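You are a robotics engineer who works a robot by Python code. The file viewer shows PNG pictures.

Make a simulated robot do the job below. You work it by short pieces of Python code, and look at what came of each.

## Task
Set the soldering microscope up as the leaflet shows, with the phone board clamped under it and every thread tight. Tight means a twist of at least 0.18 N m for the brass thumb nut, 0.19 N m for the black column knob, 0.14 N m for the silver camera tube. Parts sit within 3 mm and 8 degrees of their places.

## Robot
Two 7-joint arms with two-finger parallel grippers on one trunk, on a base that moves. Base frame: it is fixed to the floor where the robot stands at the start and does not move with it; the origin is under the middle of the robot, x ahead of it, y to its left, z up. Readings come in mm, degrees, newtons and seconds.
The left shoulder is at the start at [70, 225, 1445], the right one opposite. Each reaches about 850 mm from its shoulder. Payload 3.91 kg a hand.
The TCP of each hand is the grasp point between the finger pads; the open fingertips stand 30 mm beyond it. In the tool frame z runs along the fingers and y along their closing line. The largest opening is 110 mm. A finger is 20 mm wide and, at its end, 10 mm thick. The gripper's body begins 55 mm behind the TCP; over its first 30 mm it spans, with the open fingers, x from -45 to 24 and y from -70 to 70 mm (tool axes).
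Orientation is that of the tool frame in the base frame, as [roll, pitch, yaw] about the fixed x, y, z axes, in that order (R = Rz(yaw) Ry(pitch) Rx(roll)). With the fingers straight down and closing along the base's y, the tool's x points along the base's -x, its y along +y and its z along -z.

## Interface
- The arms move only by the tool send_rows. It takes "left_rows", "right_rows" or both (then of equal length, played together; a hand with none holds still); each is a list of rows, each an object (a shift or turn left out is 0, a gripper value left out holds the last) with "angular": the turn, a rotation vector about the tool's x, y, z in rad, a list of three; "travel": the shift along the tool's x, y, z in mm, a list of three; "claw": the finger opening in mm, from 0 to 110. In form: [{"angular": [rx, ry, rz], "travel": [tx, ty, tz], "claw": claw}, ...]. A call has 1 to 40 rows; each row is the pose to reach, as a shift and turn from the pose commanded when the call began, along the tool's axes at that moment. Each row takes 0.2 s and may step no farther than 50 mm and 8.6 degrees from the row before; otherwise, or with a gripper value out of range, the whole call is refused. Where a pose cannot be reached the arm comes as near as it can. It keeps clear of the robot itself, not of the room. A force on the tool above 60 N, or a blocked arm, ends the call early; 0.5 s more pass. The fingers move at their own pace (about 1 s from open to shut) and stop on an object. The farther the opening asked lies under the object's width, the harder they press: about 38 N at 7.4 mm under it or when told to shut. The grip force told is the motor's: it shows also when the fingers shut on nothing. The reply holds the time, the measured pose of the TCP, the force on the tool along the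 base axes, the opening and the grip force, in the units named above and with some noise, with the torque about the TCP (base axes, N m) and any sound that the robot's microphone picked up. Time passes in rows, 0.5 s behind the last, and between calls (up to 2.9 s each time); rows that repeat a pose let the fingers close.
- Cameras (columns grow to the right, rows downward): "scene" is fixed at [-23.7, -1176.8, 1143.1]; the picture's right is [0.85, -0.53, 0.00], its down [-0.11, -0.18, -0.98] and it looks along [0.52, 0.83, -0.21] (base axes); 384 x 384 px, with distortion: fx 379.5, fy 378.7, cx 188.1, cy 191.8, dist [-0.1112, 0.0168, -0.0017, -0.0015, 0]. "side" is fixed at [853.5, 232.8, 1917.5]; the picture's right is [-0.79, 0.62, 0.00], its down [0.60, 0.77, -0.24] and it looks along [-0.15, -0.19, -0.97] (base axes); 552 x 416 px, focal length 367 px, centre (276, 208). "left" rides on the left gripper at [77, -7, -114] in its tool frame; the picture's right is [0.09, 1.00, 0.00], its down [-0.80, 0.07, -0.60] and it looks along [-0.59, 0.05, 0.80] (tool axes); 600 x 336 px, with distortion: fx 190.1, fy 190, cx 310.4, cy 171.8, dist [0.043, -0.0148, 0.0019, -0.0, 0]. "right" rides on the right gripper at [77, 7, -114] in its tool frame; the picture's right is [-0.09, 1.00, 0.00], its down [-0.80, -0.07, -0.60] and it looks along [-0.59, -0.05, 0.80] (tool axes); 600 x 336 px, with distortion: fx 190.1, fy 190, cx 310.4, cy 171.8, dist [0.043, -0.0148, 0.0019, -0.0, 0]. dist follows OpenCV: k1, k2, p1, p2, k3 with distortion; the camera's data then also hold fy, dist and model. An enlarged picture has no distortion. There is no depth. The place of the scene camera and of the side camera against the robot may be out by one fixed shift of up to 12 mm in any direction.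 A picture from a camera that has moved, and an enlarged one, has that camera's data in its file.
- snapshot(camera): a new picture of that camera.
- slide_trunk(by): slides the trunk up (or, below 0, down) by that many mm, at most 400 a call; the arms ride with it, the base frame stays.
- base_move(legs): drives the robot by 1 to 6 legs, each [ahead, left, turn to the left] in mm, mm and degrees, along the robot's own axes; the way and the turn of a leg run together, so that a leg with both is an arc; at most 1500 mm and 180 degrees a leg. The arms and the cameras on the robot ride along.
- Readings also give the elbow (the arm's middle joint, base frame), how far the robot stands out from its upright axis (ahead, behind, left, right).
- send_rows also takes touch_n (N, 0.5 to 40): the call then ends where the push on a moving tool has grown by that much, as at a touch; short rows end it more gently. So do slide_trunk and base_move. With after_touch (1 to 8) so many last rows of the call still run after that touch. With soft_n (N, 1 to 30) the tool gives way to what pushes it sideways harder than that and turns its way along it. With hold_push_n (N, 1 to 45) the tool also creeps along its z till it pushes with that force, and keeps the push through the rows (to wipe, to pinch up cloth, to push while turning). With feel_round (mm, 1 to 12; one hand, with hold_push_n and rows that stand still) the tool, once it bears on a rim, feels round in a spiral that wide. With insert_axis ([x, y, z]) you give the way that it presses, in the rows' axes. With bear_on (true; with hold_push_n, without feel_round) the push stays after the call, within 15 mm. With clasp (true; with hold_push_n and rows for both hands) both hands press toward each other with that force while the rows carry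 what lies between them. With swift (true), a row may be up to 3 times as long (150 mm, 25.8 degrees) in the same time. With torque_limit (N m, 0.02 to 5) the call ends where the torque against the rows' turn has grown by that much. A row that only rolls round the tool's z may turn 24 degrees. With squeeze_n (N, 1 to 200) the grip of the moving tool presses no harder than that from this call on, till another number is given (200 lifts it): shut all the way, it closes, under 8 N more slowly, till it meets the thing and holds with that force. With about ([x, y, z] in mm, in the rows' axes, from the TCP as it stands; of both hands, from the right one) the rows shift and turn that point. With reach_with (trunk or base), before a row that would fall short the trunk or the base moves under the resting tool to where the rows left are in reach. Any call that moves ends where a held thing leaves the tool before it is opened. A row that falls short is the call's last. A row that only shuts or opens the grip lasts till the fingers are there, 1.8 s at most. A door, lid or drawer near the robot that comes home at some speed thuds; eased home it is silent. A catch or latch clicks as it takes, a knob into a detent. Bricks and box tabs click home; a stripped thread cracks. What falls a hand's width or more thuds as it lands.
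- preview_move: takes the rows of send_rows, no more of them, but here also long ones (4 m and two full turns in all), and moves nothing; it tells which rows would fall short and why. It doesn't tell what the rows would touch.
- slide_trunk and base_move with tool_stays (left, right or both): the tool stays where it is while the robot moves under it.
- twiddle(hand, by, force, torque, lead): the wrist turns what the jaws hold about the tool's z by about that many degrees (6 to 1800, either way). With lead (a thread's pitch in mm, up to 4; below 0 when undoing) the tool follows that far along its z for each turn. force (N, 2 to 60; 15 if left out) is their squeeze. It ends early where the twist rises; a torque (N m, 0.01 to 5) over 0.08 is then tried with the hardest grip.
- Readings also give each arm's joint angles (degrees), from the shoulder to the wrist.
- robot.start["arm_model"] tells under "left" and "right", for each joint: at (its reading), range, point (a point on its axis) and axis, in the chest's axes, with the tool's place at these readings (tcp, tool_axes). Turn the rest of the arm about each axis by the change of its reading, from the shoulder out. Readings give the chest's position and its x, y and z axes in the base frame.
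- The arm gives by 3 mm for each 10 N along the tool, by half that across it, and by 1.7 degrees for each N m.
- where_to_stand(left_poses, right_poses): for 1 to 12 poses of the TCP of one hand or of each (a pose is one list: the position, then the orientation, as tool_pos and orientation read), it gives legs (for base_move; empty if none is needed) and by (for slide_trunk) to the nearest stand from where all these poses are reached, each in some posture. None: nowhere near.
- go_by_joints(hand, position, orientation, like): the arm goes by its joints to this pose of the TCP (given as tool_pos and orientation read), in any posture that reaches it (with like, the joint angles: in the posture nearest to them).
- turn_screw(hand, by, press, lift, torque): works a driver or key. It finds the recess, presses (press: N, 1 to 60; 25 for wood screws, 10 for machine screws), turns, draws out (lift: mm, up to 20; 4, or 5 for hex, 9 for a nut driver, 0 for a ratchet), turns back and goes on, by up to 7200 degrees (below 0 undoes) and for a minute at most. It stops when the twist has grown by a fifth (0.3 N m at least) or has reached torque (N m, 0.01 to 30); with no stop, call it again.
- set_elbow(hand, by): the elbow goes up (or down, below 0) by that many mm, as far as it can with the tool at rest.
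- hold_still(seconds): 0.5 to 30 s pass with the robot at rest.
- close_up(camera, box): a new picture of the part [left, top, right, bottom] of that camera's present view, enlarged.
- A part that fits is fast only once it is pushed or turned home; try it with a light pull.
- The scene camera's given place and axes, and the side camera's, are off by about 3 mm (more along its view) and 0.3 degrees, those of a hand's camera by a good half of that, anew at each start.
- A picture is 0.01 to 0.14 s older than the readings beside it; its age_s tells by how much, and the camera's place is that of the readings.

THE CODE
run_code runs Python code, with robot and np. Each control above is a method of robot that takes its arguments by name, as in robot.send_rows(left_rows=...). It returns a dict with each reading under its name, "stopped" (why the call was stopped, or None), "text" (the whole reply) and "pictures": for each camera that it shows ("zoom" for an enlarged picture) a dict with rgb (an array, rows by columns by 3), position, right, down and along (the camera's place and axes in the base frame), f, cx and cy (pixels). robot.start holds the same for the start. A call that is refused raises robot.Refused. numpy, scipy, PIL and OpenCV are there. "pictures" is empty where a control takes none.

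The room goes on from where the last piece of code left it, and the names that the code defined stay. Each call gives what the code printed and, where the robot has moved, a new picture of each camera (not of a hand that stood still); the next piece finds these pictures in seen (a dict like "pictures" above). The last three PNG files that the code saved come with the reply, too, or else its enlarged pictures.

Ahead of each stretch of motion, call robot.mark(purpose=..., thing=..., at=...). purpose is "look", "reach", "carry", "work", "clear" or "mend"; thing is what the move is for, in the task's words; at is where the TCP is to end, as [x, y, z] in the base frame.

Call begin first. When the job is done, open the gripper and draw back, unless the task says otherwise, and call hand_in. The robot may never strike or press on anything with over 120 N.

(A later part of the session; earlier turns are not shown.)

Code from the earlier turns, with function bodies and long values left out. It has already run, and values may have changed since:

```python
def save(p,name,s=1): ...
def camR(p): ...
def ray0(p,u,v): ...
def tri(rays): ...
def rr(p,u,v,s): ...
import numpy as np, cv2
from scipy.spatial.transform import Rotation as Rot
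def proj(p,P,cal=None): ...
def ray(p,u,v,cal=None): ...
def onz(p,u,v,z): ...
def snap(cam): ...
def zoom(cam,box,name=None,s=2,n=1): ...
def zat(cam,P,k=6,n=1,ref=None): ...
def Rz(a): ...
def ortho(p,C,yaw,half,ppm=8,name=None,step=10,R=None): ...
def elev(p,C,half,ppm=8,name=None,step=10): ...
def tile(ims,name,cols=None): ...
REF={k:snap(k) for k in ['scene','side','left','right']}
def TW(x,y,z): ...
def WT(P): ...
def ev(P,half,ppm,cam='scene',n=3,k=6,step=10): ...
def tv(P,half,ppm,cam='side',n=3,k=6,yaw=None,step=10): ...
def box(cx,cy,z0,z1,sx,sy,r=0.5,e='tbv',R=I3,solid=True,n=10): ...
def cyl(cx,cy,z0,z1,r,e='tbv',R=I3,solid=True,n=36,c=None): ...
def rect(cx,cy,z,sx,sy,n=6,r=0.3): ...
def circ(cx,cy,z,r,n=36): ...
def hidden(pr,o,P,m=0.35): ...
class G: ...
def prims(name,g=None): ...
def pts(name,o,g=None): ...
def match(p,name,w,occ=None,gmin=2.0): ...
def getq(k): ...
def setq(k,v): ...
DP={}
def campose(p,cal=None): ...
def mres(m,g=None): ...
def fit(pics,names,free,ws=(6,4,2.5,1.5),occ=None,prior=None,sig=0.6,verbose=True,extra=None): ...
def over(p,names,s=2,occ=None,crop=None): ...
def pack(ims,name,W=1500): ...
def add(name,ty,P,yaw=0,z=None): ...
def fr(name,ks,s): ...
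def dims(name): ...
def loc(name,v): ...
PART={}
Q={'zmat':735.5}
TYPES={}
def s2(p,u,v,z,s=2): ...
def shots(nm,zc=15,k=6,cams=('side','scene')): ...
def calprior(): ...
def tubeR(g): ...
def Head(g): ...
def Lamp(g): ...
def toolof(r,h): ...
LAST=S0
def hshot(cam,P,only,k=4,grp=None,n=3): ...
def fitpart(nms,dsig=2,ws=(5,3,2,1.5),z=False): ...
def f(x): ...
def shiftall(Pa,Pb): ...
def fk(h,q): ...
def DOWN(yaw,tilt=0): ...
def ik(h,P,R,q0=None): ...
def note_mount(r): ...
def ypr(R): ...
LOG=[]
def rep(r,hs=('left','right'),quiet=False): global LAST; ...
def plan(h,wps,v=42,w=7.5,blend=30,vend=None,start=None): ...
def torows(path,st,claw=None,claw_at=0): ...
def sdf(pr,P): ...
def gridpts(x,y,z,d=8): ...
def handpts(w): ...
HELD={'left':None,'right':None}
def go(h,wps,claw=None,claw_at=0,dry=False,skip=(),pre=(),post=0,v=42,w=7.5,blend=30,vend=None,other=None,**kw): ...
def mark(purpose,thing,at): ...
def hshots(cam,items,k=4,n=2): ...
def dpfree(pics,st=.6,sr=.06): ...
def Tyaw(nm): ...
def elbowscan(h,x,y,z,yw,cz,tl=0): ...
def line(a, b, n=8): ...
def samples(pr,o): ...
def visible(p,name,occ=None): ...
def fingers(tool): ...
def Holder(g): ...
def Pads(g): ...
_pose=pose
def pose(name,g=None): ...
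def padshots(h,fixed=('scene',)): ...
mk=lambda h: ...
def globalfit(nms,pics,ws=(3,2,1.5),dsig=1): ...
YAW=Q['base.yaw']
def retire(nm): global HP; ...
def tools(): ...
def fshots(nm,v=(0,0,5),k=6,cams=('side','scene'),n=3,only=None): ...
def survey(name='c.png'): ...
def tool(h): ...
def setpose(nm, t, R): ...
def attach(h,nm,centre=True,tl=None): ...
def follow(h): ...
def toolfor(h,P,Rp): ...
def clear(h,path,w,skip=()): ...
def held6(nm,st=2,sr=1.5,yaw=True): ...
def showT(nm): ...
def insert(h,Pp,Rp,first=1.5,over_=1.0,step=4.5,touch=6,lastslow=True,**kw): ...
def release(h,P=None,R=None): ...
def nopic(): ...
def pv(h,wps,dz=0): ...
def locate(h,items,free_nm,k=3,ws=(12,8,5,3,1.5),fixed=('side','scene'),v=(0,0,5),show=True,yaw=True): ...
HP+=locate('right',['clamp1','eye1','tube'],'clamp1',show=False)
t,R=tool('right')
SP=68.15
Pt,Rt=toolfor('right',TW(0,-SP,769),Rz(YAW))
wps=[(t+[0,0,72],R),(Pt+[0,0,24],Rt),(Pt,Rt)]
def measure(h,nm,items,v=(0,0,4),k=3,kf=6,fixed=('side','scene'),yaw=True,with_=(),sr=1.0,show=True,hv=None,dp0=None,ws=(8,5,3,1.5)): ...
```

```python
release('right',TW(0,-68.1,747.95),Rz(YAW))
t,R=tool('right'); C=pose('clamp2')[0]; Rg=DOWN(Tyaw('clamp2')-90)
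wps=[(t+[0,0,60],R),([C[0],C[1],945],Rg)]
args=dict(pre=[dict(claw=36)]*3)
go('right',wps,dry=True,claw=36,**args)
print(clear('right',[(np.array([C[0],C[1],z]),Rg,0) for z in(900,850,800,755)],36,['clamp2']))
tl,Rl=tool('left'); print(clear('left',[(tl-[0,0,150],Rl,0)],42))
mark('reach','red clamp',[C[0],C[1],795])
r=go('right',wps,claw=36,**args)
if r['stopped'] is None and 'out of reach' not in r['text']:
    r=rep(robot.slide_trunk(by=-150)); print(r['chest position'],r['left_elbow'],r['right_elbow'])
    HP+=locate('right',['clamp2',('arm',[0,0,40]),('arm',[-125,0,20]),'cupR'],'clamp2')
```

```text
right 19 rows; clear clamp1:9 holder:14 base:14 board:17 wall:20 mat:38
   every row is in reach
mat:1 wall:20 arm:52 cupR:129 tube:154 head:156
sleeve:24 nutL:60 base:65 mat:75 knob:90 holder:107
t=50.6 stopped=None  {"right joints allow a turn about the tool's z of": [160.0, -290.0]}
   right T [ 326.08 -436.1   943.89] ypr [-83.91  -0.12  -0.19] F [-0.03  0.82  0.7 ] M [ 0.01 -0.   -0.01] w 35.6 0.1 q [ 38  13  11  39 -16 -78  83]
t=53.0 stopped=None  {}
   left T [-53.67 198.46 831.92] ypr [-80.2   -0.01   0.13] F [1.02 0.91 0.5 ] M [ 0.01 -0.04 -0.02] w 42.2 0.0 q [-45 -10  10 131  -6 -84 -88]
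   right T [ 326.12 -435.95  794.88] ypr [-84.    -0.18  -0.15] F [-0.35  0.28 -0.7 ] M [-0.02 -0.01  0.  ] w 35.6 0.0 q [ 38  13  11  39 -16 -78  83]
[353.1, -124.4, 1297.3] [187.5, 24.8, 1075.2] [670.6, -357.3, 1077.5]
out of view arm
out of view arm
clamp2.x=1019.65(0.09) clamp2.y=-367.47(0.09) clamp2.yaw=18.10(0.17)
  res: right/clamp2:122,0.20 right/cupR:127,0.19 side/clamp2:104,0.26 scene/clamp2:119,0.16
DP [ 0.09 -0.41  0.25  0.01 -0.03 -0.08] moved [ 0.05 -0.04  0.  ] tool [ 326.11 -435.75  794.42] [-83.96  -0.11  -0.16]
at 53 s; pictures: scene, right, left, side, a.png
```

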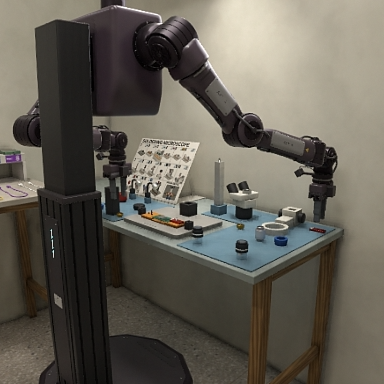

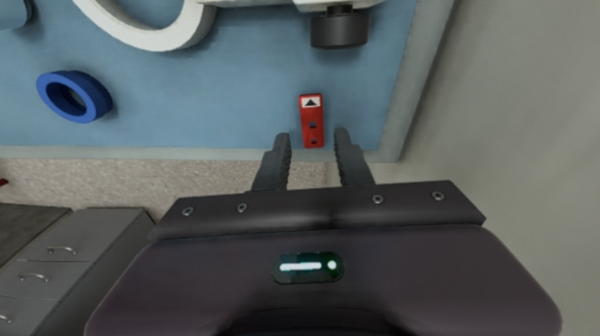

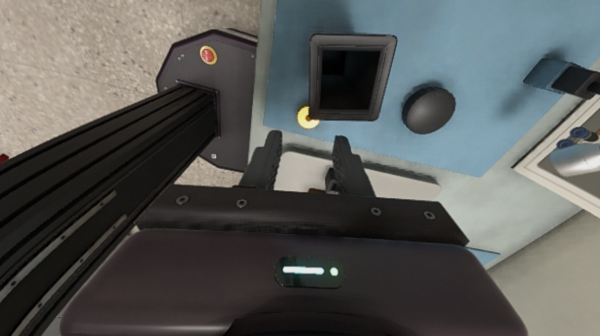

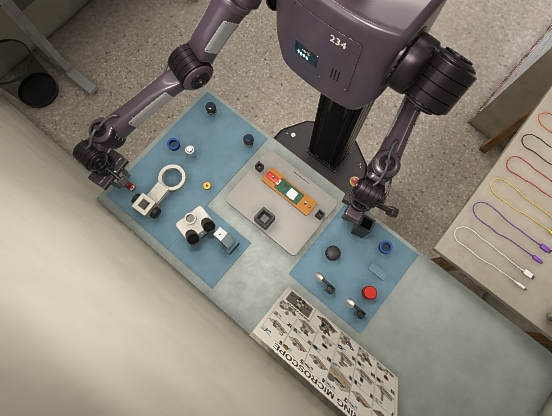

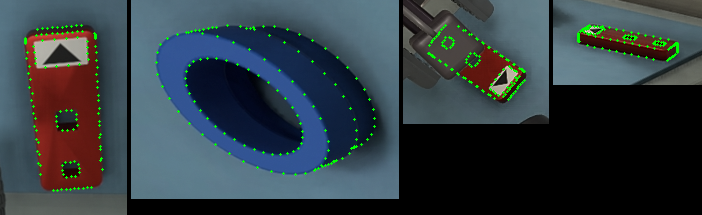

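```python
TCPOFF={'right':np.array([0,-1.0,0]),'left':np.array([0,-.4,0])}
_tool=tool
def tool(h):
    t,R=_tool(h); return t+R@TCPOFF[h],R
def pv(h,wps,dz=0):
    st=tool(h); path=[(TW(a[0],a[1],a[2]+dz),DOWN(*a[3:]),0) for i,a in enumerate(wps)]
    return robot.preview_move(**{h+'_rows':torows(path,st)})['text'][:300]
print(pv('right',[(326,-436,755,-84),(326,-436,820,-84),(150,-280,850,0),(0,0,835,80),(0,68,825,90),(0,68,778,90)]))
print(pv('right',[(326,-436,755,-84),(326,-436,820,-84),(150,-280,850,0),(0,-30,835,90),(0,0,835,90),(0,30,825,90),(0,50,825,90),(0,68,825,90)]))
nopic()
```

```text
every row is in reach
every row is in reach
at 53 s; pictures: scene, side, a.png
```

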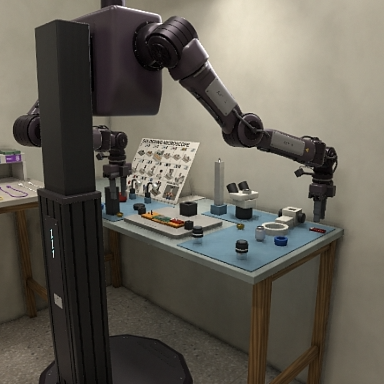

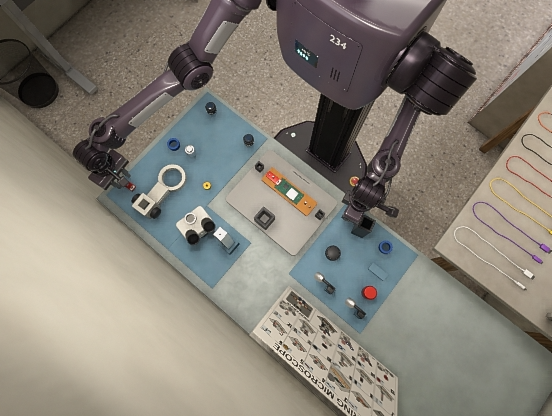

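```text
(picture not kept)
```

```python
C=pose('clamp2')[0]; Rg=DOWN(Tyaw('clamp2')-90)
mark('reach','red clamp',[C[0],C[1],755.2])
r=go('right',[([C[0],C[1],755.2],Rg)],v=14)
ps=locate('right',['clamp2','cupR'],'clamp2',show=False); t,R=tool('right'); d=R.T@(pose('clamp2')[0]-t); print(d)
if abs(d[0])<4 and abs(d[1])<3 and 29.5<d[2]<33:
    r=rep(robot.send_rows(right_rows=[dict(claw=0)]),['right'])
    attach('right','clamp2',tl=(t,R)); HELD['right'][1][1]=0
    Pt,Rt=toolfor('right',TW(0,SP,769),Rz(YAW+180))
    wps=[(t+[0,0,75],R),(TW(140,-270,845),DOWN(0)),(TW(5,45,830),DOWN(86)),(Pt+[0,0,14],Rt),(Pt,Rt)]
    go('right',wps,dry=True,w=8)
nopic()
```

```text
t=55.1 stopped=None  {"right joints allow a turn about the tool's z of": [130.0, -270.0]}
   right T [ 327.   -434.99  756.95] ypr [-83.96  -0.28  -0.2 ] F [ 0.31 -0.48 -0.1 ] M [ 0.03 -0.02 -0.03] w 35.6 0.1 q [ 44  14   8  23 -12 -68  80]
clamp2.x=1019.56(0.11) clamp2.y=-367.48(0.10) clamp2.yaw=18.15(0.16)
  res: right/clamp2:122,0.28 right/cupR:105,0.35 side/clamp2:72,0.31 scene/clamp2:80,0.18
DP [-0.6   0.27  0.51 -0.04 -0.08 -0.02] moved [-0.08 -0.    0.  ] tool [ 326.22 -435.61  756.75] [-83.99  -0.21  -0.16]
[-0.02 -0.82 32.82]
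t=56.3 stopped=None  {'left_mean force': [0.08, -0.12, -0.04], 'right_mean force': [0.07, 0.04, -0.05], "right joints allow a turn about the tool's z of": [130.0, -270.0]}
   right T [ 325.38 -437.18  756.77] ypr [-84.06  -0.04  -0.28] F [-0.47  0.2  -0.2 ] M [0.02 0.02 0.02] w 21.5 29.3 q [ 44  14   8  23 -12 -68  80]
clamp2 in tool [-0.02 -0.82 32.82]
right 27 rows; clear *base:9 base:10 *mat:12 mat:15 wall:20 *board:21
   every row is in reach
at 56 s; pictures: scene, right, side, a.png
```

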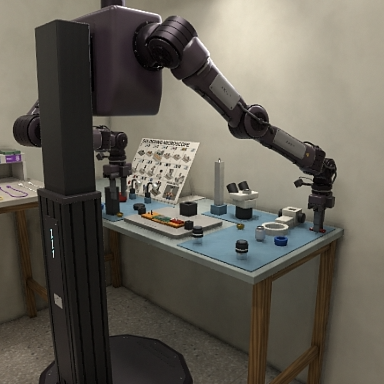

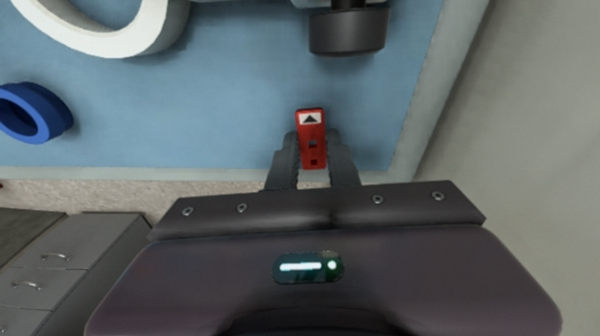

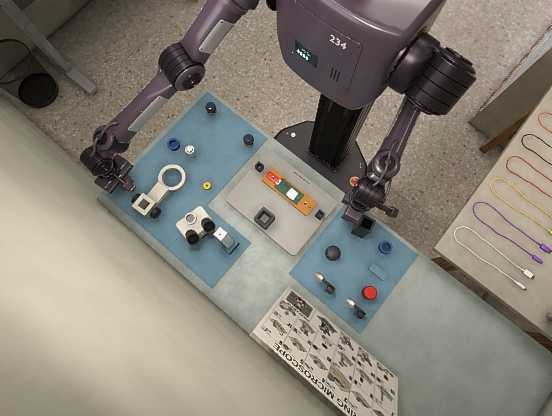

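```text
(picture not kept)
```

```python
mark('carry','red clamp',Pt)
r=go('right',wps,w=8)
ps,hp,fs=measure('right','clamp2',['board',('holder',[0,60,10]),('base',[125,0,30]),'knob'])
```

```text
t=63.6 stopped=None  {"right joints allow a turn about the tool's z of": [100.0, -80.0]}
   right T [  3.16  72.33 799.07] ypr [89.81  0.18  0.56] F [ 0.65  0.17 -0.3 ] M [ 0.   -0.03 -0.02] w 21.5 29.6 q [  64  -13 -112   76  -70  -21   90]
clamp2.x=595.49(0.12) clamp2.y=59.34(0.11) clamp2.z=766.87(0.15) clamp2.rx=-0.17(0.31) clamp2.ry=-0.18(0.66) clamp2.yaw=-167.88(0.22)
  res: right/board:83,0.26 right/holder:33,0.32 right/base:90,0.37 right/clamp2:96,0.33 side/clamp2:6,0.98 scene/clamp2:60,0.39
DP [ 1.1  -1.24 -0.7   0.06  0.09  0.02] vs carried [0.1  0.84 0.84] tool [  1.7   70.93 798.83] [89.85  0.28  0.61]
clamp2 T [  1.65  71.44 766.87] yaw -180.13 lean x -0.14 y 0.21
at 64 s; pictures: scene, right, side, a.png
```

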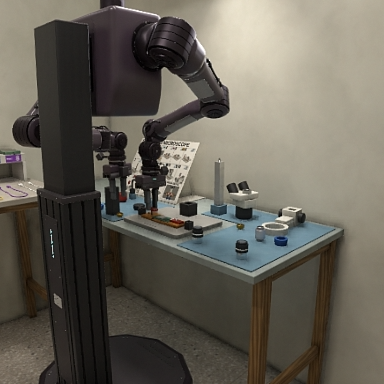

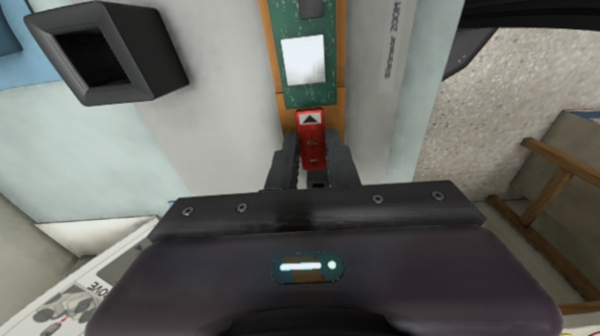

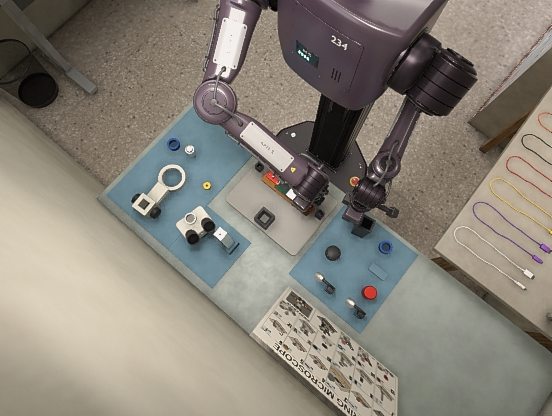

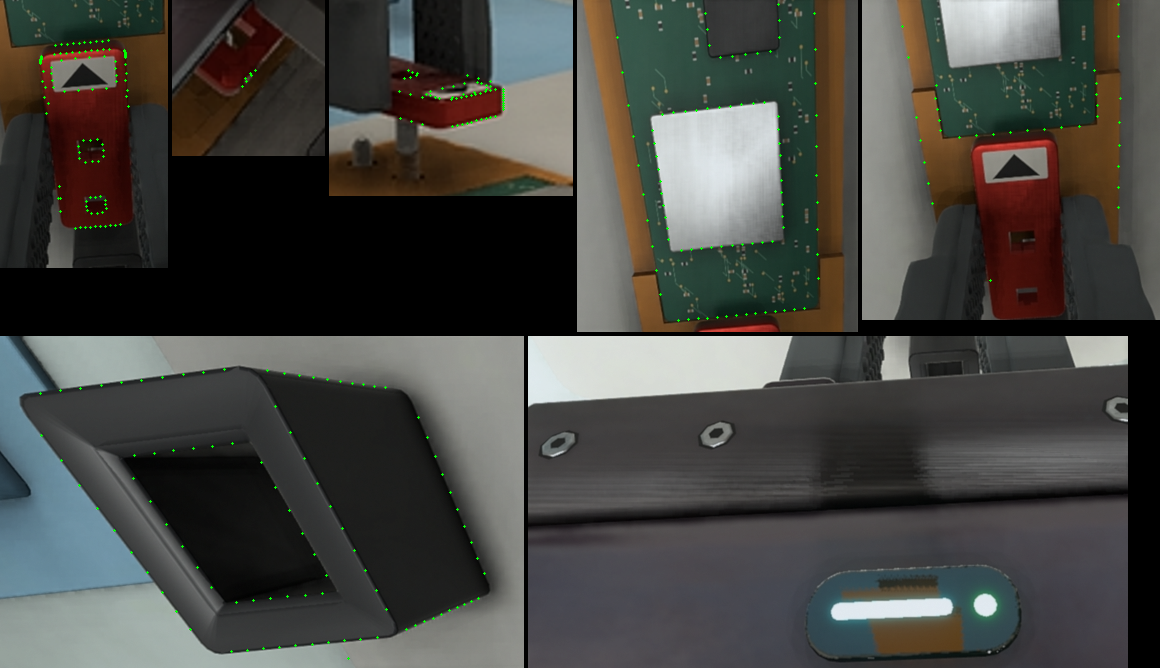

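```python
def insert(h,Pp,Rp,first=1.5,over_=1.0,step=4.5,touch=6,lean=.5,upto=None,**kw):
    nm=HELD[h][0]; st=tool(h); t,R=st; tp,Rq=pose(nm); HELD[h]=(nm,R.T@(tp-t),R.T@Rq); a=Rp[:,2]
    rv=Rot.from_matrix(Rp@Rq.T).as_rotvec(); rv=(rv@a)*a+lean*(rv-(rv@a)*a)     # trust the measured lean only in part
    Pt,Rt=toolfor(h,Pp,Rot.from_rotvec(rv).as_matrix()@Rq); D=(tp-np.array(Pp))@a; lat=np.array(Pp)+a*D-tp
    end=2 if upto is None else upto
    n=max(1,int(np.ceil((D-first-end)/step))); ds=[D-first*.3]+([D-first*.6] if np.linalg.norm(lat)>1.5 else [])+[D-first]+list(np.linspace(D-first,end,n+1)[1:])+([.5,-over_] if upto is None else [])
    path=[(Pt+a*d,Rt,0) for d in ds]; print('to go %.1f'%D,'lateral',Rz(YAW).T@lat)
    r=rep(robot.send_rows(**{h+'_rows':torows(path,st)},touch_n=touch,**kw),[h]); follow(h); showT(nm); return r
mark('carry','red clamp',TW(0,68,780))
r=insert('right',TW(0.1,68.4,748),Rz(YAW+180),first=.8,over_=1,touch=7,step=3.5)
ps,hp,fs=measure('right','clamp2',['board',('holder',[0,60,10])],ws=(5,3,1.5),fixed=('scene',))
```

```text
to go 18.9 lateral [-1.55 -3.04  0.  ]
t=66.2 stopped=stopped in row 10 (right hand): the force on the tool changed by as much as was asked; the commanded pose now lies on the row's line, as far along as the tool got  {"right joints allow a turn about the tool's z of": [110.0, -70.0], 'stopped in row 10 (right hand)': "the force on the tool changed by as much as was asked; the commanded pose now lies on the row's line, as far along as the tool got"}
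   right T [  1.55  69.28 779.7 ] ypr [89.77  0.04  0.56] F [ 1.17 -0.25  1.8 ] M [ 0.04 -0.03  0.  ] w 21.5 29.2 q [  62  -13 -113   74  -67  -22   88]
clamp2 T [  1.64  69.82 747.74] yaw -180.20 lean x -0.38 y 0.16
clamp2.x=594.69(0.11) clamp2.y=56.36(0.11) clamp2.z=748.17(0.16) clamp2.rx=-0.16(0.31) clamp2.ry=-0.67(0.61) clamp2.yaw=-168.62(0.19)
  res: right/board:72,0.27 right/holder:25,0.17 right/clamp2:110,0.20 scene/clamp2:57,0.30
DP [ 1.54 -0.53 -1.33  0.01  0.03  0.  ] vs carried [ 0.3  -0.03 -0.36] tool [ -0.15  68.22 780.46] [89.78  0.06  0.56]
clamp2 T [  0.24  68.7  748.17] yaw -180.87 lean x -0.62 y 0.30
at 66 s; pictures: scene, right, side, a.png
```

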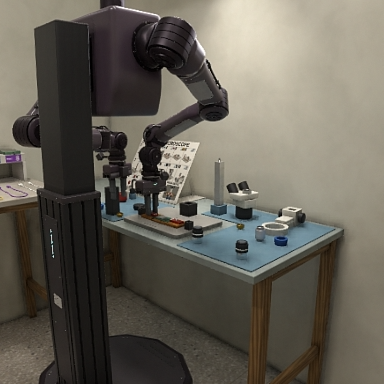

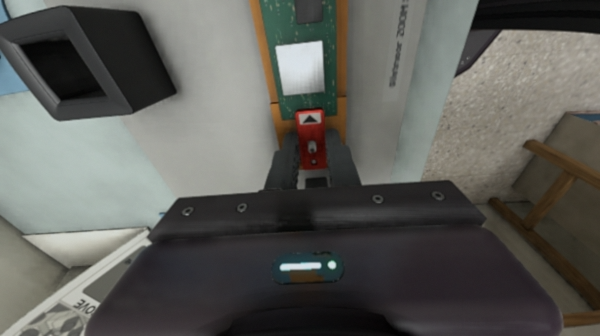

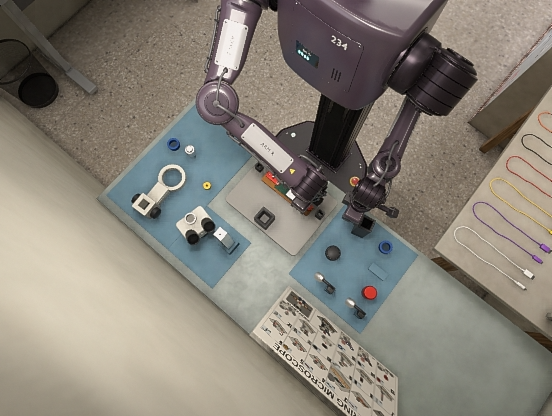

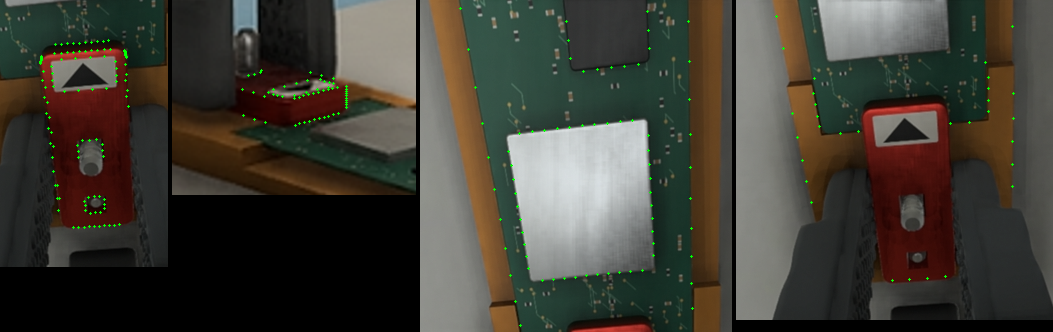

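```python
release('right',TW(0.1,68.3,747.95),Rz(YAW+180))
HP+=ps
HP+=locate('left',['nutL','sleeve','knob'],'nutL',yaw=False,show=True,fixed=('side',))
t,R=tool('right'); N=pose('nutR')[0]; NL=pose('nutL')[0]
wps=[(t+[0,0,55],R),([N[0],N[1],850],DOWN(10)),([N[0],N[1],785],DOWN(0))]
args=dict(pre=[dict(claw=36)]*3,claw=42,other=dict(wps=[([NL[0],NL[1],758.3],DOWN(-80))],v=12,skip=['nutL']))
go('right',wps,dry=True,**args)
```

```text
nutL.x=512.82(0.14) nutL.y=171.07(0.20)
  res: left/nutL:48,0.51 left/sleeve:100,0.46 left/knob:78,0.90
DP [-0.83 -0.75 -1.09 -0.04  0.16  0.  ] moved [-0.06  0.19  0.  ] tool [-55.07 199.64 828.56] [-80.25  -0.12   0.14]
right 20 rows; clear clamp2:12 holder:14 board:17 base:18 nutR:18 head:31
left 9 rows; clear mat:4 sleeve:9 base:34 knob:65 holder:87 clamp2:88
   every row is in reach
at 66 s; pictures: scene, side, a.png
```

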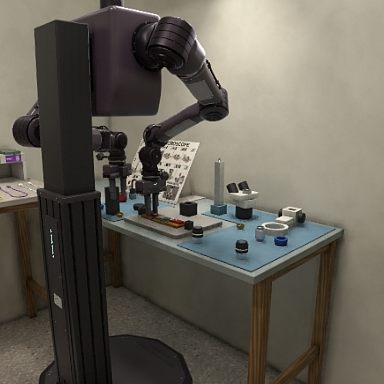

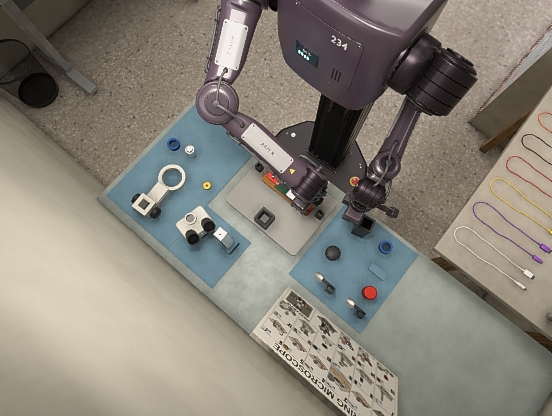

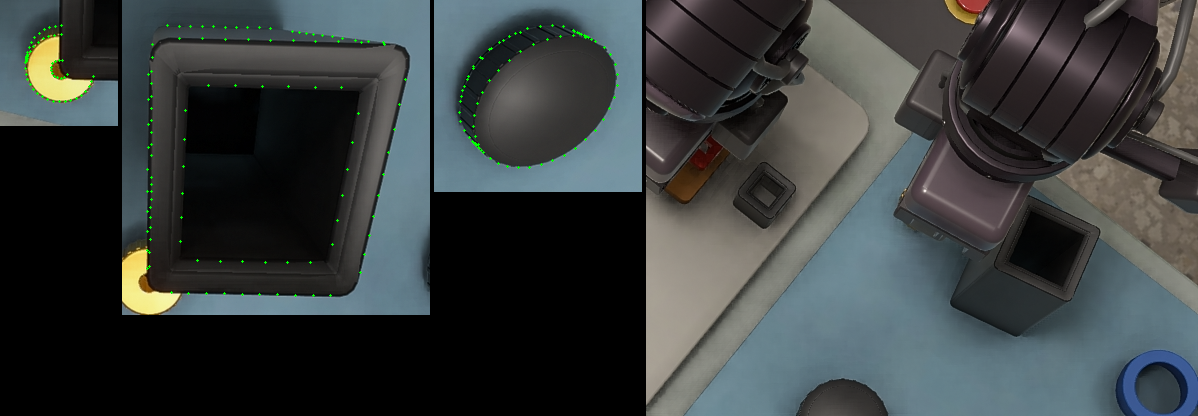

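```python
mark('reach','brass thumb nut',[NL[0],NL[1],758.3])
r=go('right',wps,**args)
HP+=locate('right',['nutR','tube',('base',[125,0,30]),('arm',[-125,0,20])],'nutR',yaw=False,show=False)
ps=hshots('left',[('sleeve',[0,0,105]),'knob',('base',[0,128,20])],k=2.2)
fit(ps,list(PART),dpfree(ps,1.5,.1),ws=(12,8,5,3,1.5),prior={k:0 for k in dpfree(ps)}); print(DP[ps[0]['grp']],WT(tool('left')[0]),WT(NL))
z=zat('scene',TW(0,-68,760),k=12,n=4,ref=REF['scene'])
pack([over(p,p['only'],1) for p in ps]+[elev(z,TW(0,-68.2,755),(15,12),20,None,2)],'a.png')
```

```text
t=71.1 stopped=None  {"left joints allow a turn about the tool's z of": [200.0, -20.0], "right joints allow a turn about the tool's z of": [40.0, -330.0]}
   right T [ 161.55 -224.39  782.69] ypr [ 0.52  0.35 -0.26] F [-0.14  0.75  0.8 ] M [-0.01 -0.03  0.  ] w 42.6 0.0 q [  63   36 -100   84  -62  -19  135]
   left T [-55.56 197.98 759.71] ypr [-80.21  -0.03   0.11] F [0.87 0.22 0.1 ] M [0.01 0.01 0.02] w 42.2 0.0 q [-42  -6   9 118  -5 -75 -86]
out of view base
nutR.x=811.83(0.13) nutR.y=-196.83(0.14)
  res: right/nutR:81,0.49 right/tube:86,0.67 right/arm:68,0.23 scene/nutR:112,0.46
DP [-0.28 -1.27 -0.74 -0.05  0.01 -0.05] moved [ 0.05 -0.08  0.  ] tool [ 160.18 -224.54  782.61] [ 0.57  0.3  -0.24]

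  res: left/sleeve:54,0.76 left/knob:17,0.14
[ 0.    0.92  0.2  -0.03  0.06  0.05] [-55.17 197.13 760.14] [-55.43 198.16 723.93]
at 71 s; pictures: scene, right, left, side, a.png
```

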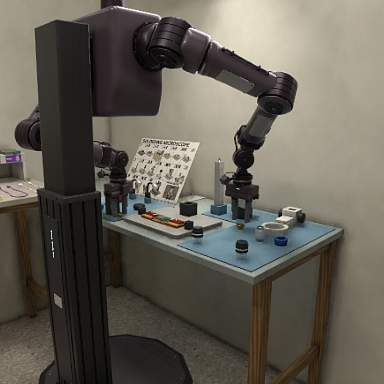

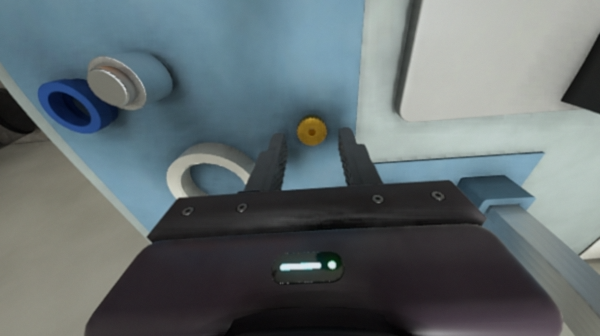

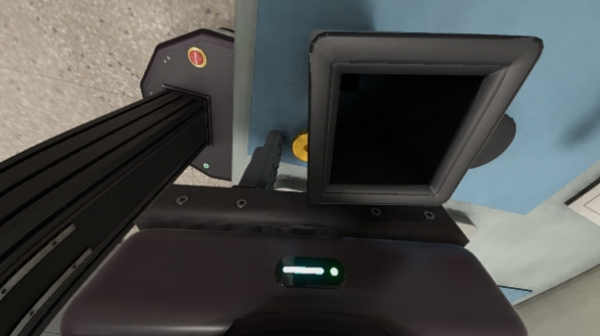

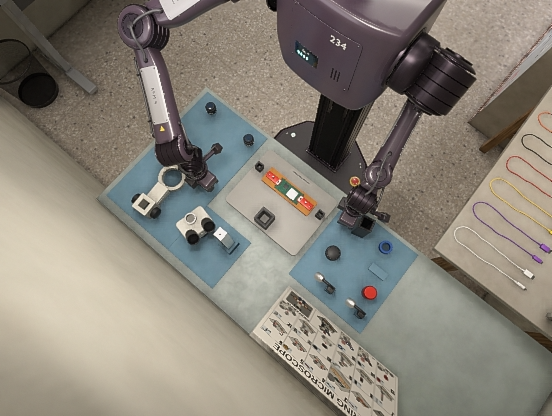

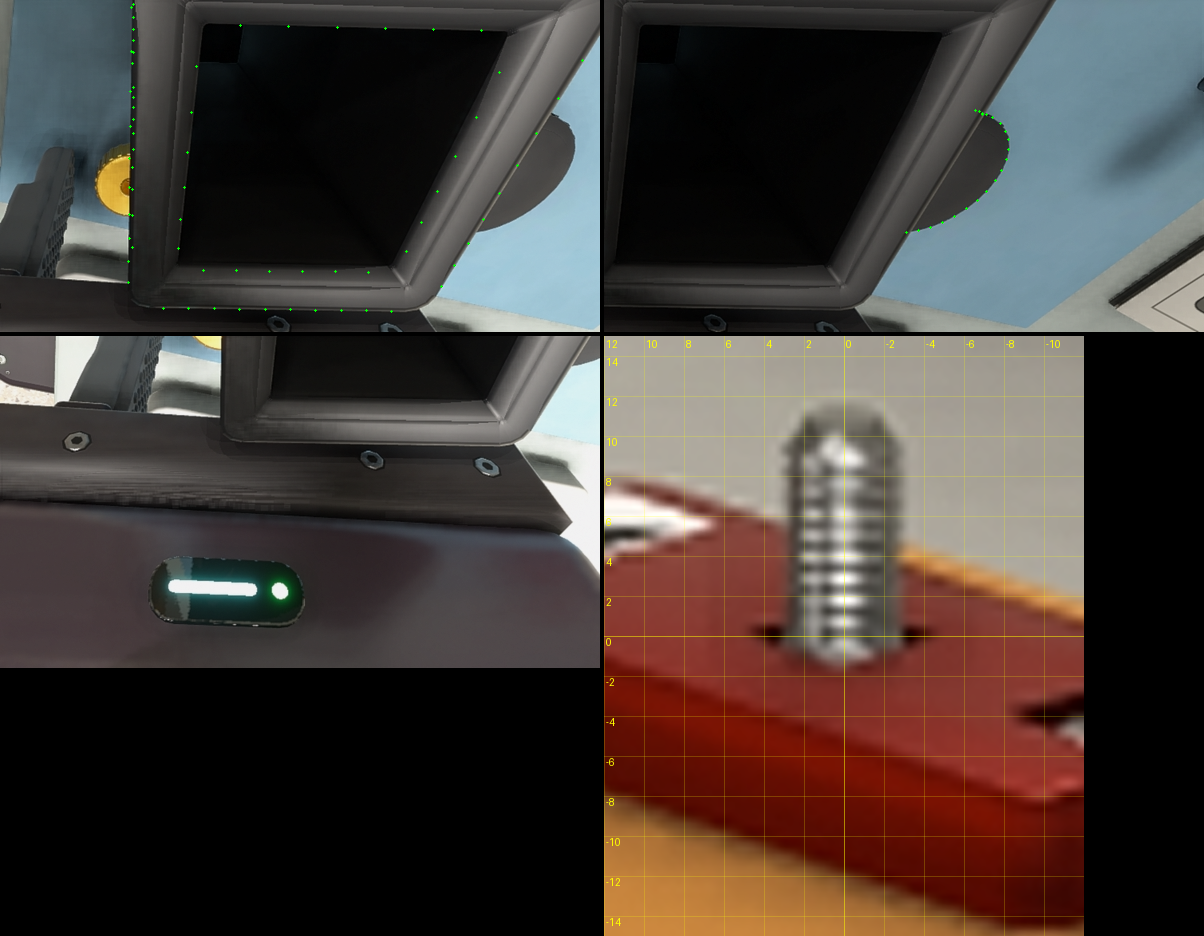

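```python
for n in [n for n in PART if PART[n]=='Pads']: del PART[n]
def PadsU(g):
    w=g('w')+2*g('d',.6); pw=g('pw',19.6)/2; zt=-30; out=[]
    for s in(1,-1):
        y=s*w/2; out+=[line([-pw,y,zt],[pw,y,zt],10),line([-pw,y,8],[-pw,y,zt],10),line([pw,y,8],[pw,y,zt],10),line([pw,y,zt],[pw,y+s*3,zt],5),line([-pw,y,zt],[-pw,y+s*3,zt],5),box(0,y+s*5,zt,50,2*pw,10,.1,'')]
    return out
TYPES['Pads']=PadsU; pose=_pose
FLIP=np.diag([-1.,1,-1])
def padfit(h,scene=True,k=5):
    nm='pads'; PART[nm]='Pads'; w=LAST[h+'_grip_width']; Q['pads.w']=w; Q['pads.d']=.8; grp='%s%d'%(h[0],len(LOG)); t,R=tool(h); setpose(nm,t,R@FLIP)
    p=zat(h,t+R@np.array([0,0,14]),k=k,n=3); p.update(only=[nm],grp=grp,occ=[nm]); ps=[p]
    if scene: ps.append(dict(zat('scene',t+R@[0,0,10],n=3,ref=REF['scene']),only=[nm],occ=[nm]))
    fit(ps,[nm],{'pads.x':1,'pads.y':1,'pads.z':.5,'pads.d':.7},ws=(7,4,2.5,1.5)); d=R.T@(pose(nm)[0]-t); print(h,'pads in tool',d)
    ims=[over(p,[nm],2 if p['cam']==h else 3,crop=30) for p in ps]; del PART[nm]; return d,ims
d1,i1=padfit('right')
psn=hshots('left',['nutL'],k=5); psn[0]['occ']=['nutL','sleeve']
fit(ps+psn,list(PART),dpfree(ps,1.5,.1),ws=(8,5,3,1.5),prior={k:0 for k in dpfree(ps)}); print(DP[ps[0]['grp']],WT(tool('left')[0]))
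z=zat('scene',tool('left')[0]-[0,0,20],k=10,n=4,ref=REF['scene'])
pack(i1+[over(psn[0],['nutL'],1,crop=60),over(z,['nutL'],1.5,crop=150)],'a.png')
```

```text
pads.x=813.61(0.13) pads.y=-196.57(0.05) pads.z=782.72(0.17) pads.d=0.73(0.05)
  res: right/pads:48,0.50 scene/pads:51,0.12
right pads in tool [-0.33 -0.39 -0.12]

  res: left/sleeve:51,0.76 left/knob:16,0.17 left/nutL:38,0.73
[ 0.01  0.96  0.09 -0.04  0.04  0.04] [-55.23 197.13 760.27]
at 71 s; pictures: a.png
```

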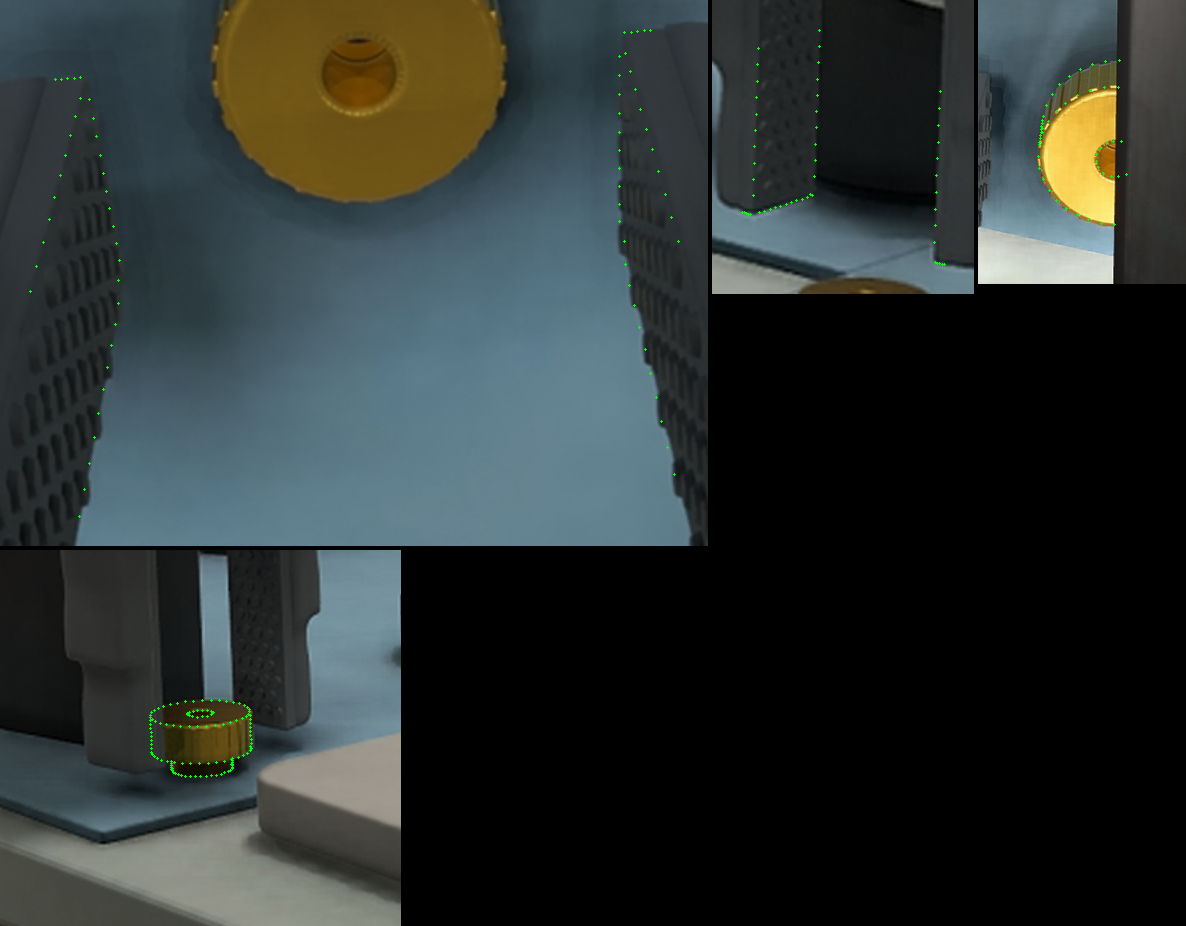

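```python
TCPOFF['right']=np.array([-.3,-1.2,-.1])
N=pose('nutR')[0]; NL=pose('nutL')[0]
mark('reach','brass thumb nut',[N[0],N[1],758.3])
r=go('right',[([N[0],N[1],758.3],DOWN(0))],v=10,other=dict(wps=[([NL[0],NL[1],758.5],DOWN(-80))],v=10))
HP+=locate('right',['nutR','tube',('arm',[-125,0,20])],'nutR',yaw=False,show=False,fixed=('scene',))
ps=hshots('left',[('sleeve',[0,0,105]),'knob'],k=2.2)+hshots('left',['nutL'],k=5)
fit(ps,list(PART),dpfree(ps,1.5,.1),ws=(12,8,5,3,1.5),prior={k:0 for k in dpfree(ps)})
for h,n in(('right','nutR'),('left','nutL')): t,R=tool(h); print(h,R.T@(pose(n)[0]-t))
nopic()
```

```text
t=72.6 stopped=None  {"left joints allow a turn about the tool's z of": [200.0, -20.0], "right joints allow a turn about the tool's z of": [220.0, -330.0]}
   right T [ 159.64 -223.75  758.7 ] ypr [-0.01  0.09 -0.  ] F [-0.06 -0.29  0.6 ] M [-0.01  0.    0.03] w 42.6 0.1 q [  61   34 -100   81  -59  -20  134]
   left T [-54.79 199.22 758.66] ypr [-79.74   0.03   0.03] F [ 0.49 -0.11  0.2 ] M [ 0.01 -0.02  0.01] w 42.2 0.1 q [-42  -7   9 118  -5 -75 -86]
nutR.x=811.93(0.14) nutR.y=-196.84(0.14)
  res: right/nutR:80,0.63 right/tube:77,0.73 right/arm:53,0.25 scene/nutR:94,0.32
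DP [-0.81 -0.84 -1.03 -0.05 -0.02 -0.1 ] moved [ 0.1  -0.01  0.  ] tool [ 158.38 -224.51  759.1 ] [0.06 0.04 0.08]

  res: left/sleeve:56,0.62 left/knob:14,0.52 left/nutL:47,0.97
right [-0.46 -0.27 35.18]
left [-0.55  0.72 34.97]
at 73 s; pictures: scene, right, side, a.png
```

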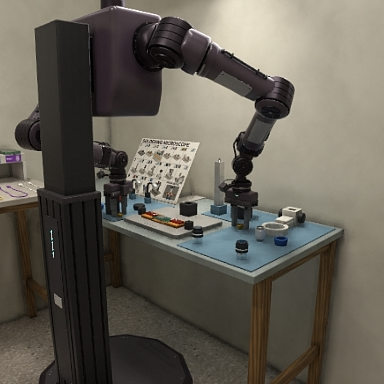

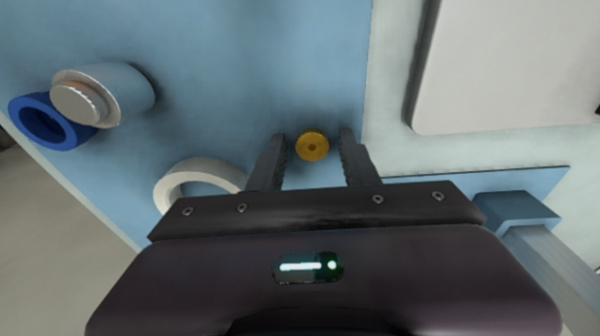

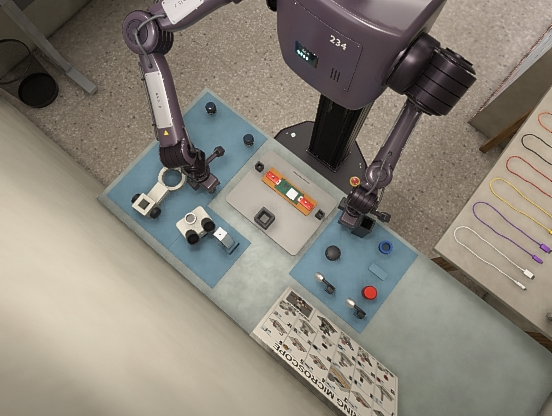

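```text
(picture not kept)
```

```python
tr=tool('right'); tl=tool('left')
r=rep(robot.send_rows(right_rows=[dict(claw=0)],left_rows=[dict(claw=0)],squeeze_n=20))
attach('right','nutR',tl=tr); attach('left','nutL',tl=tl); HELD['right'][1][1]=0; HELD['left'][1][1]=0
t,R=tl
Rt=DOWN(-60); Pt=TW(0,68.3,770)-Rt@HELD['left'][1]
wps=[(t+[0,0,50],R),(Pt+[0,0,12],Rt),(Pt,Rt)]
go('left',wps,dry=True)
mark('carry','brass thumb nut',Pt)
r=go('left',wps,v=32)
ps,hp,fs=measure('left','nutL',[('base',[0,128,20]),('holder',[0,75,10]),'clamp2',('base',[125,0,30])],v=(0,0,10),yaw=False,sr=.4,k=3.5)
```

```text
t=73.9 stopped=None  {'left_mean force': [-0.16, 0.33, 0.52], 'right_mean force': [0.14, -0.05, 0.11], "left joints allow a turn about the tool's z of": [200.0, -20.0], "right joints allow a turn about the tool's z of": [220.0, -330.0]}
   left T [-55.22 198.5  758.55] ypr [-79.7    0.22  -0.05] F [0.03 0.61 0.5 ] M [-0.01 -0.02 -0.05] w 25.0 17.8 q [-42  -6   9 118  -5 -75 -86]
   right T [ 161.2  -224.85  759.47] ypr [-0.03 -0.24  0.03] F [ 0.07  0.8  -0.5 ] M [-0.02 -0.04 -0.04] w 24.6 18.6 q [  61   34 -100   81  -59  -20  134]
nutR in tool [-0.46 -0.27 35.18]
nutL in tool [-0.55  0.72 34.97]
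left 8 rows; clear *base:7 *mat:11 sleeve:11 base:14 *clamp2:15 mat:16
   every row is in reach
t=76.1 stopped=None  {"left joints allow a turn about the tool's z of": [190.0, -260.0]}
   left T [ -0.69  69.34 805.47] ypr [-60.32   0.07  -0.23] F [-0.12 -0.08  0.  ] M [-0.01 -0.02 -0.01] w 24.9 18.0 q [-26  14 -27 118  12 -89 -42]
nutL.x=594.31(0.14) nutL.y=55.54(0.15) nutL.z=770.48(0.17) nutL.rx=0.23(0.36) nutL.ry=0.11(0.36)
  res: left/base:94,0.67 left/holder:44,0.35 left/clamp2:57,0.92 left/nutL:50,0.37 scene/nutL:36,0.26
DP [-0.48 -0.    0.28 -0.09 -0.01 -0.02] vs carried [ 0.35 -0.41  0.25] tool [ -0.92  68.78 805.36] [-60.31   0.03  -0.15]
nutL T [ -0.3   67.97 770.48] yaw 7.24 lean x 0.06 y -0.25
at 76 s; pictures: scene, right, left, side, a.png
```

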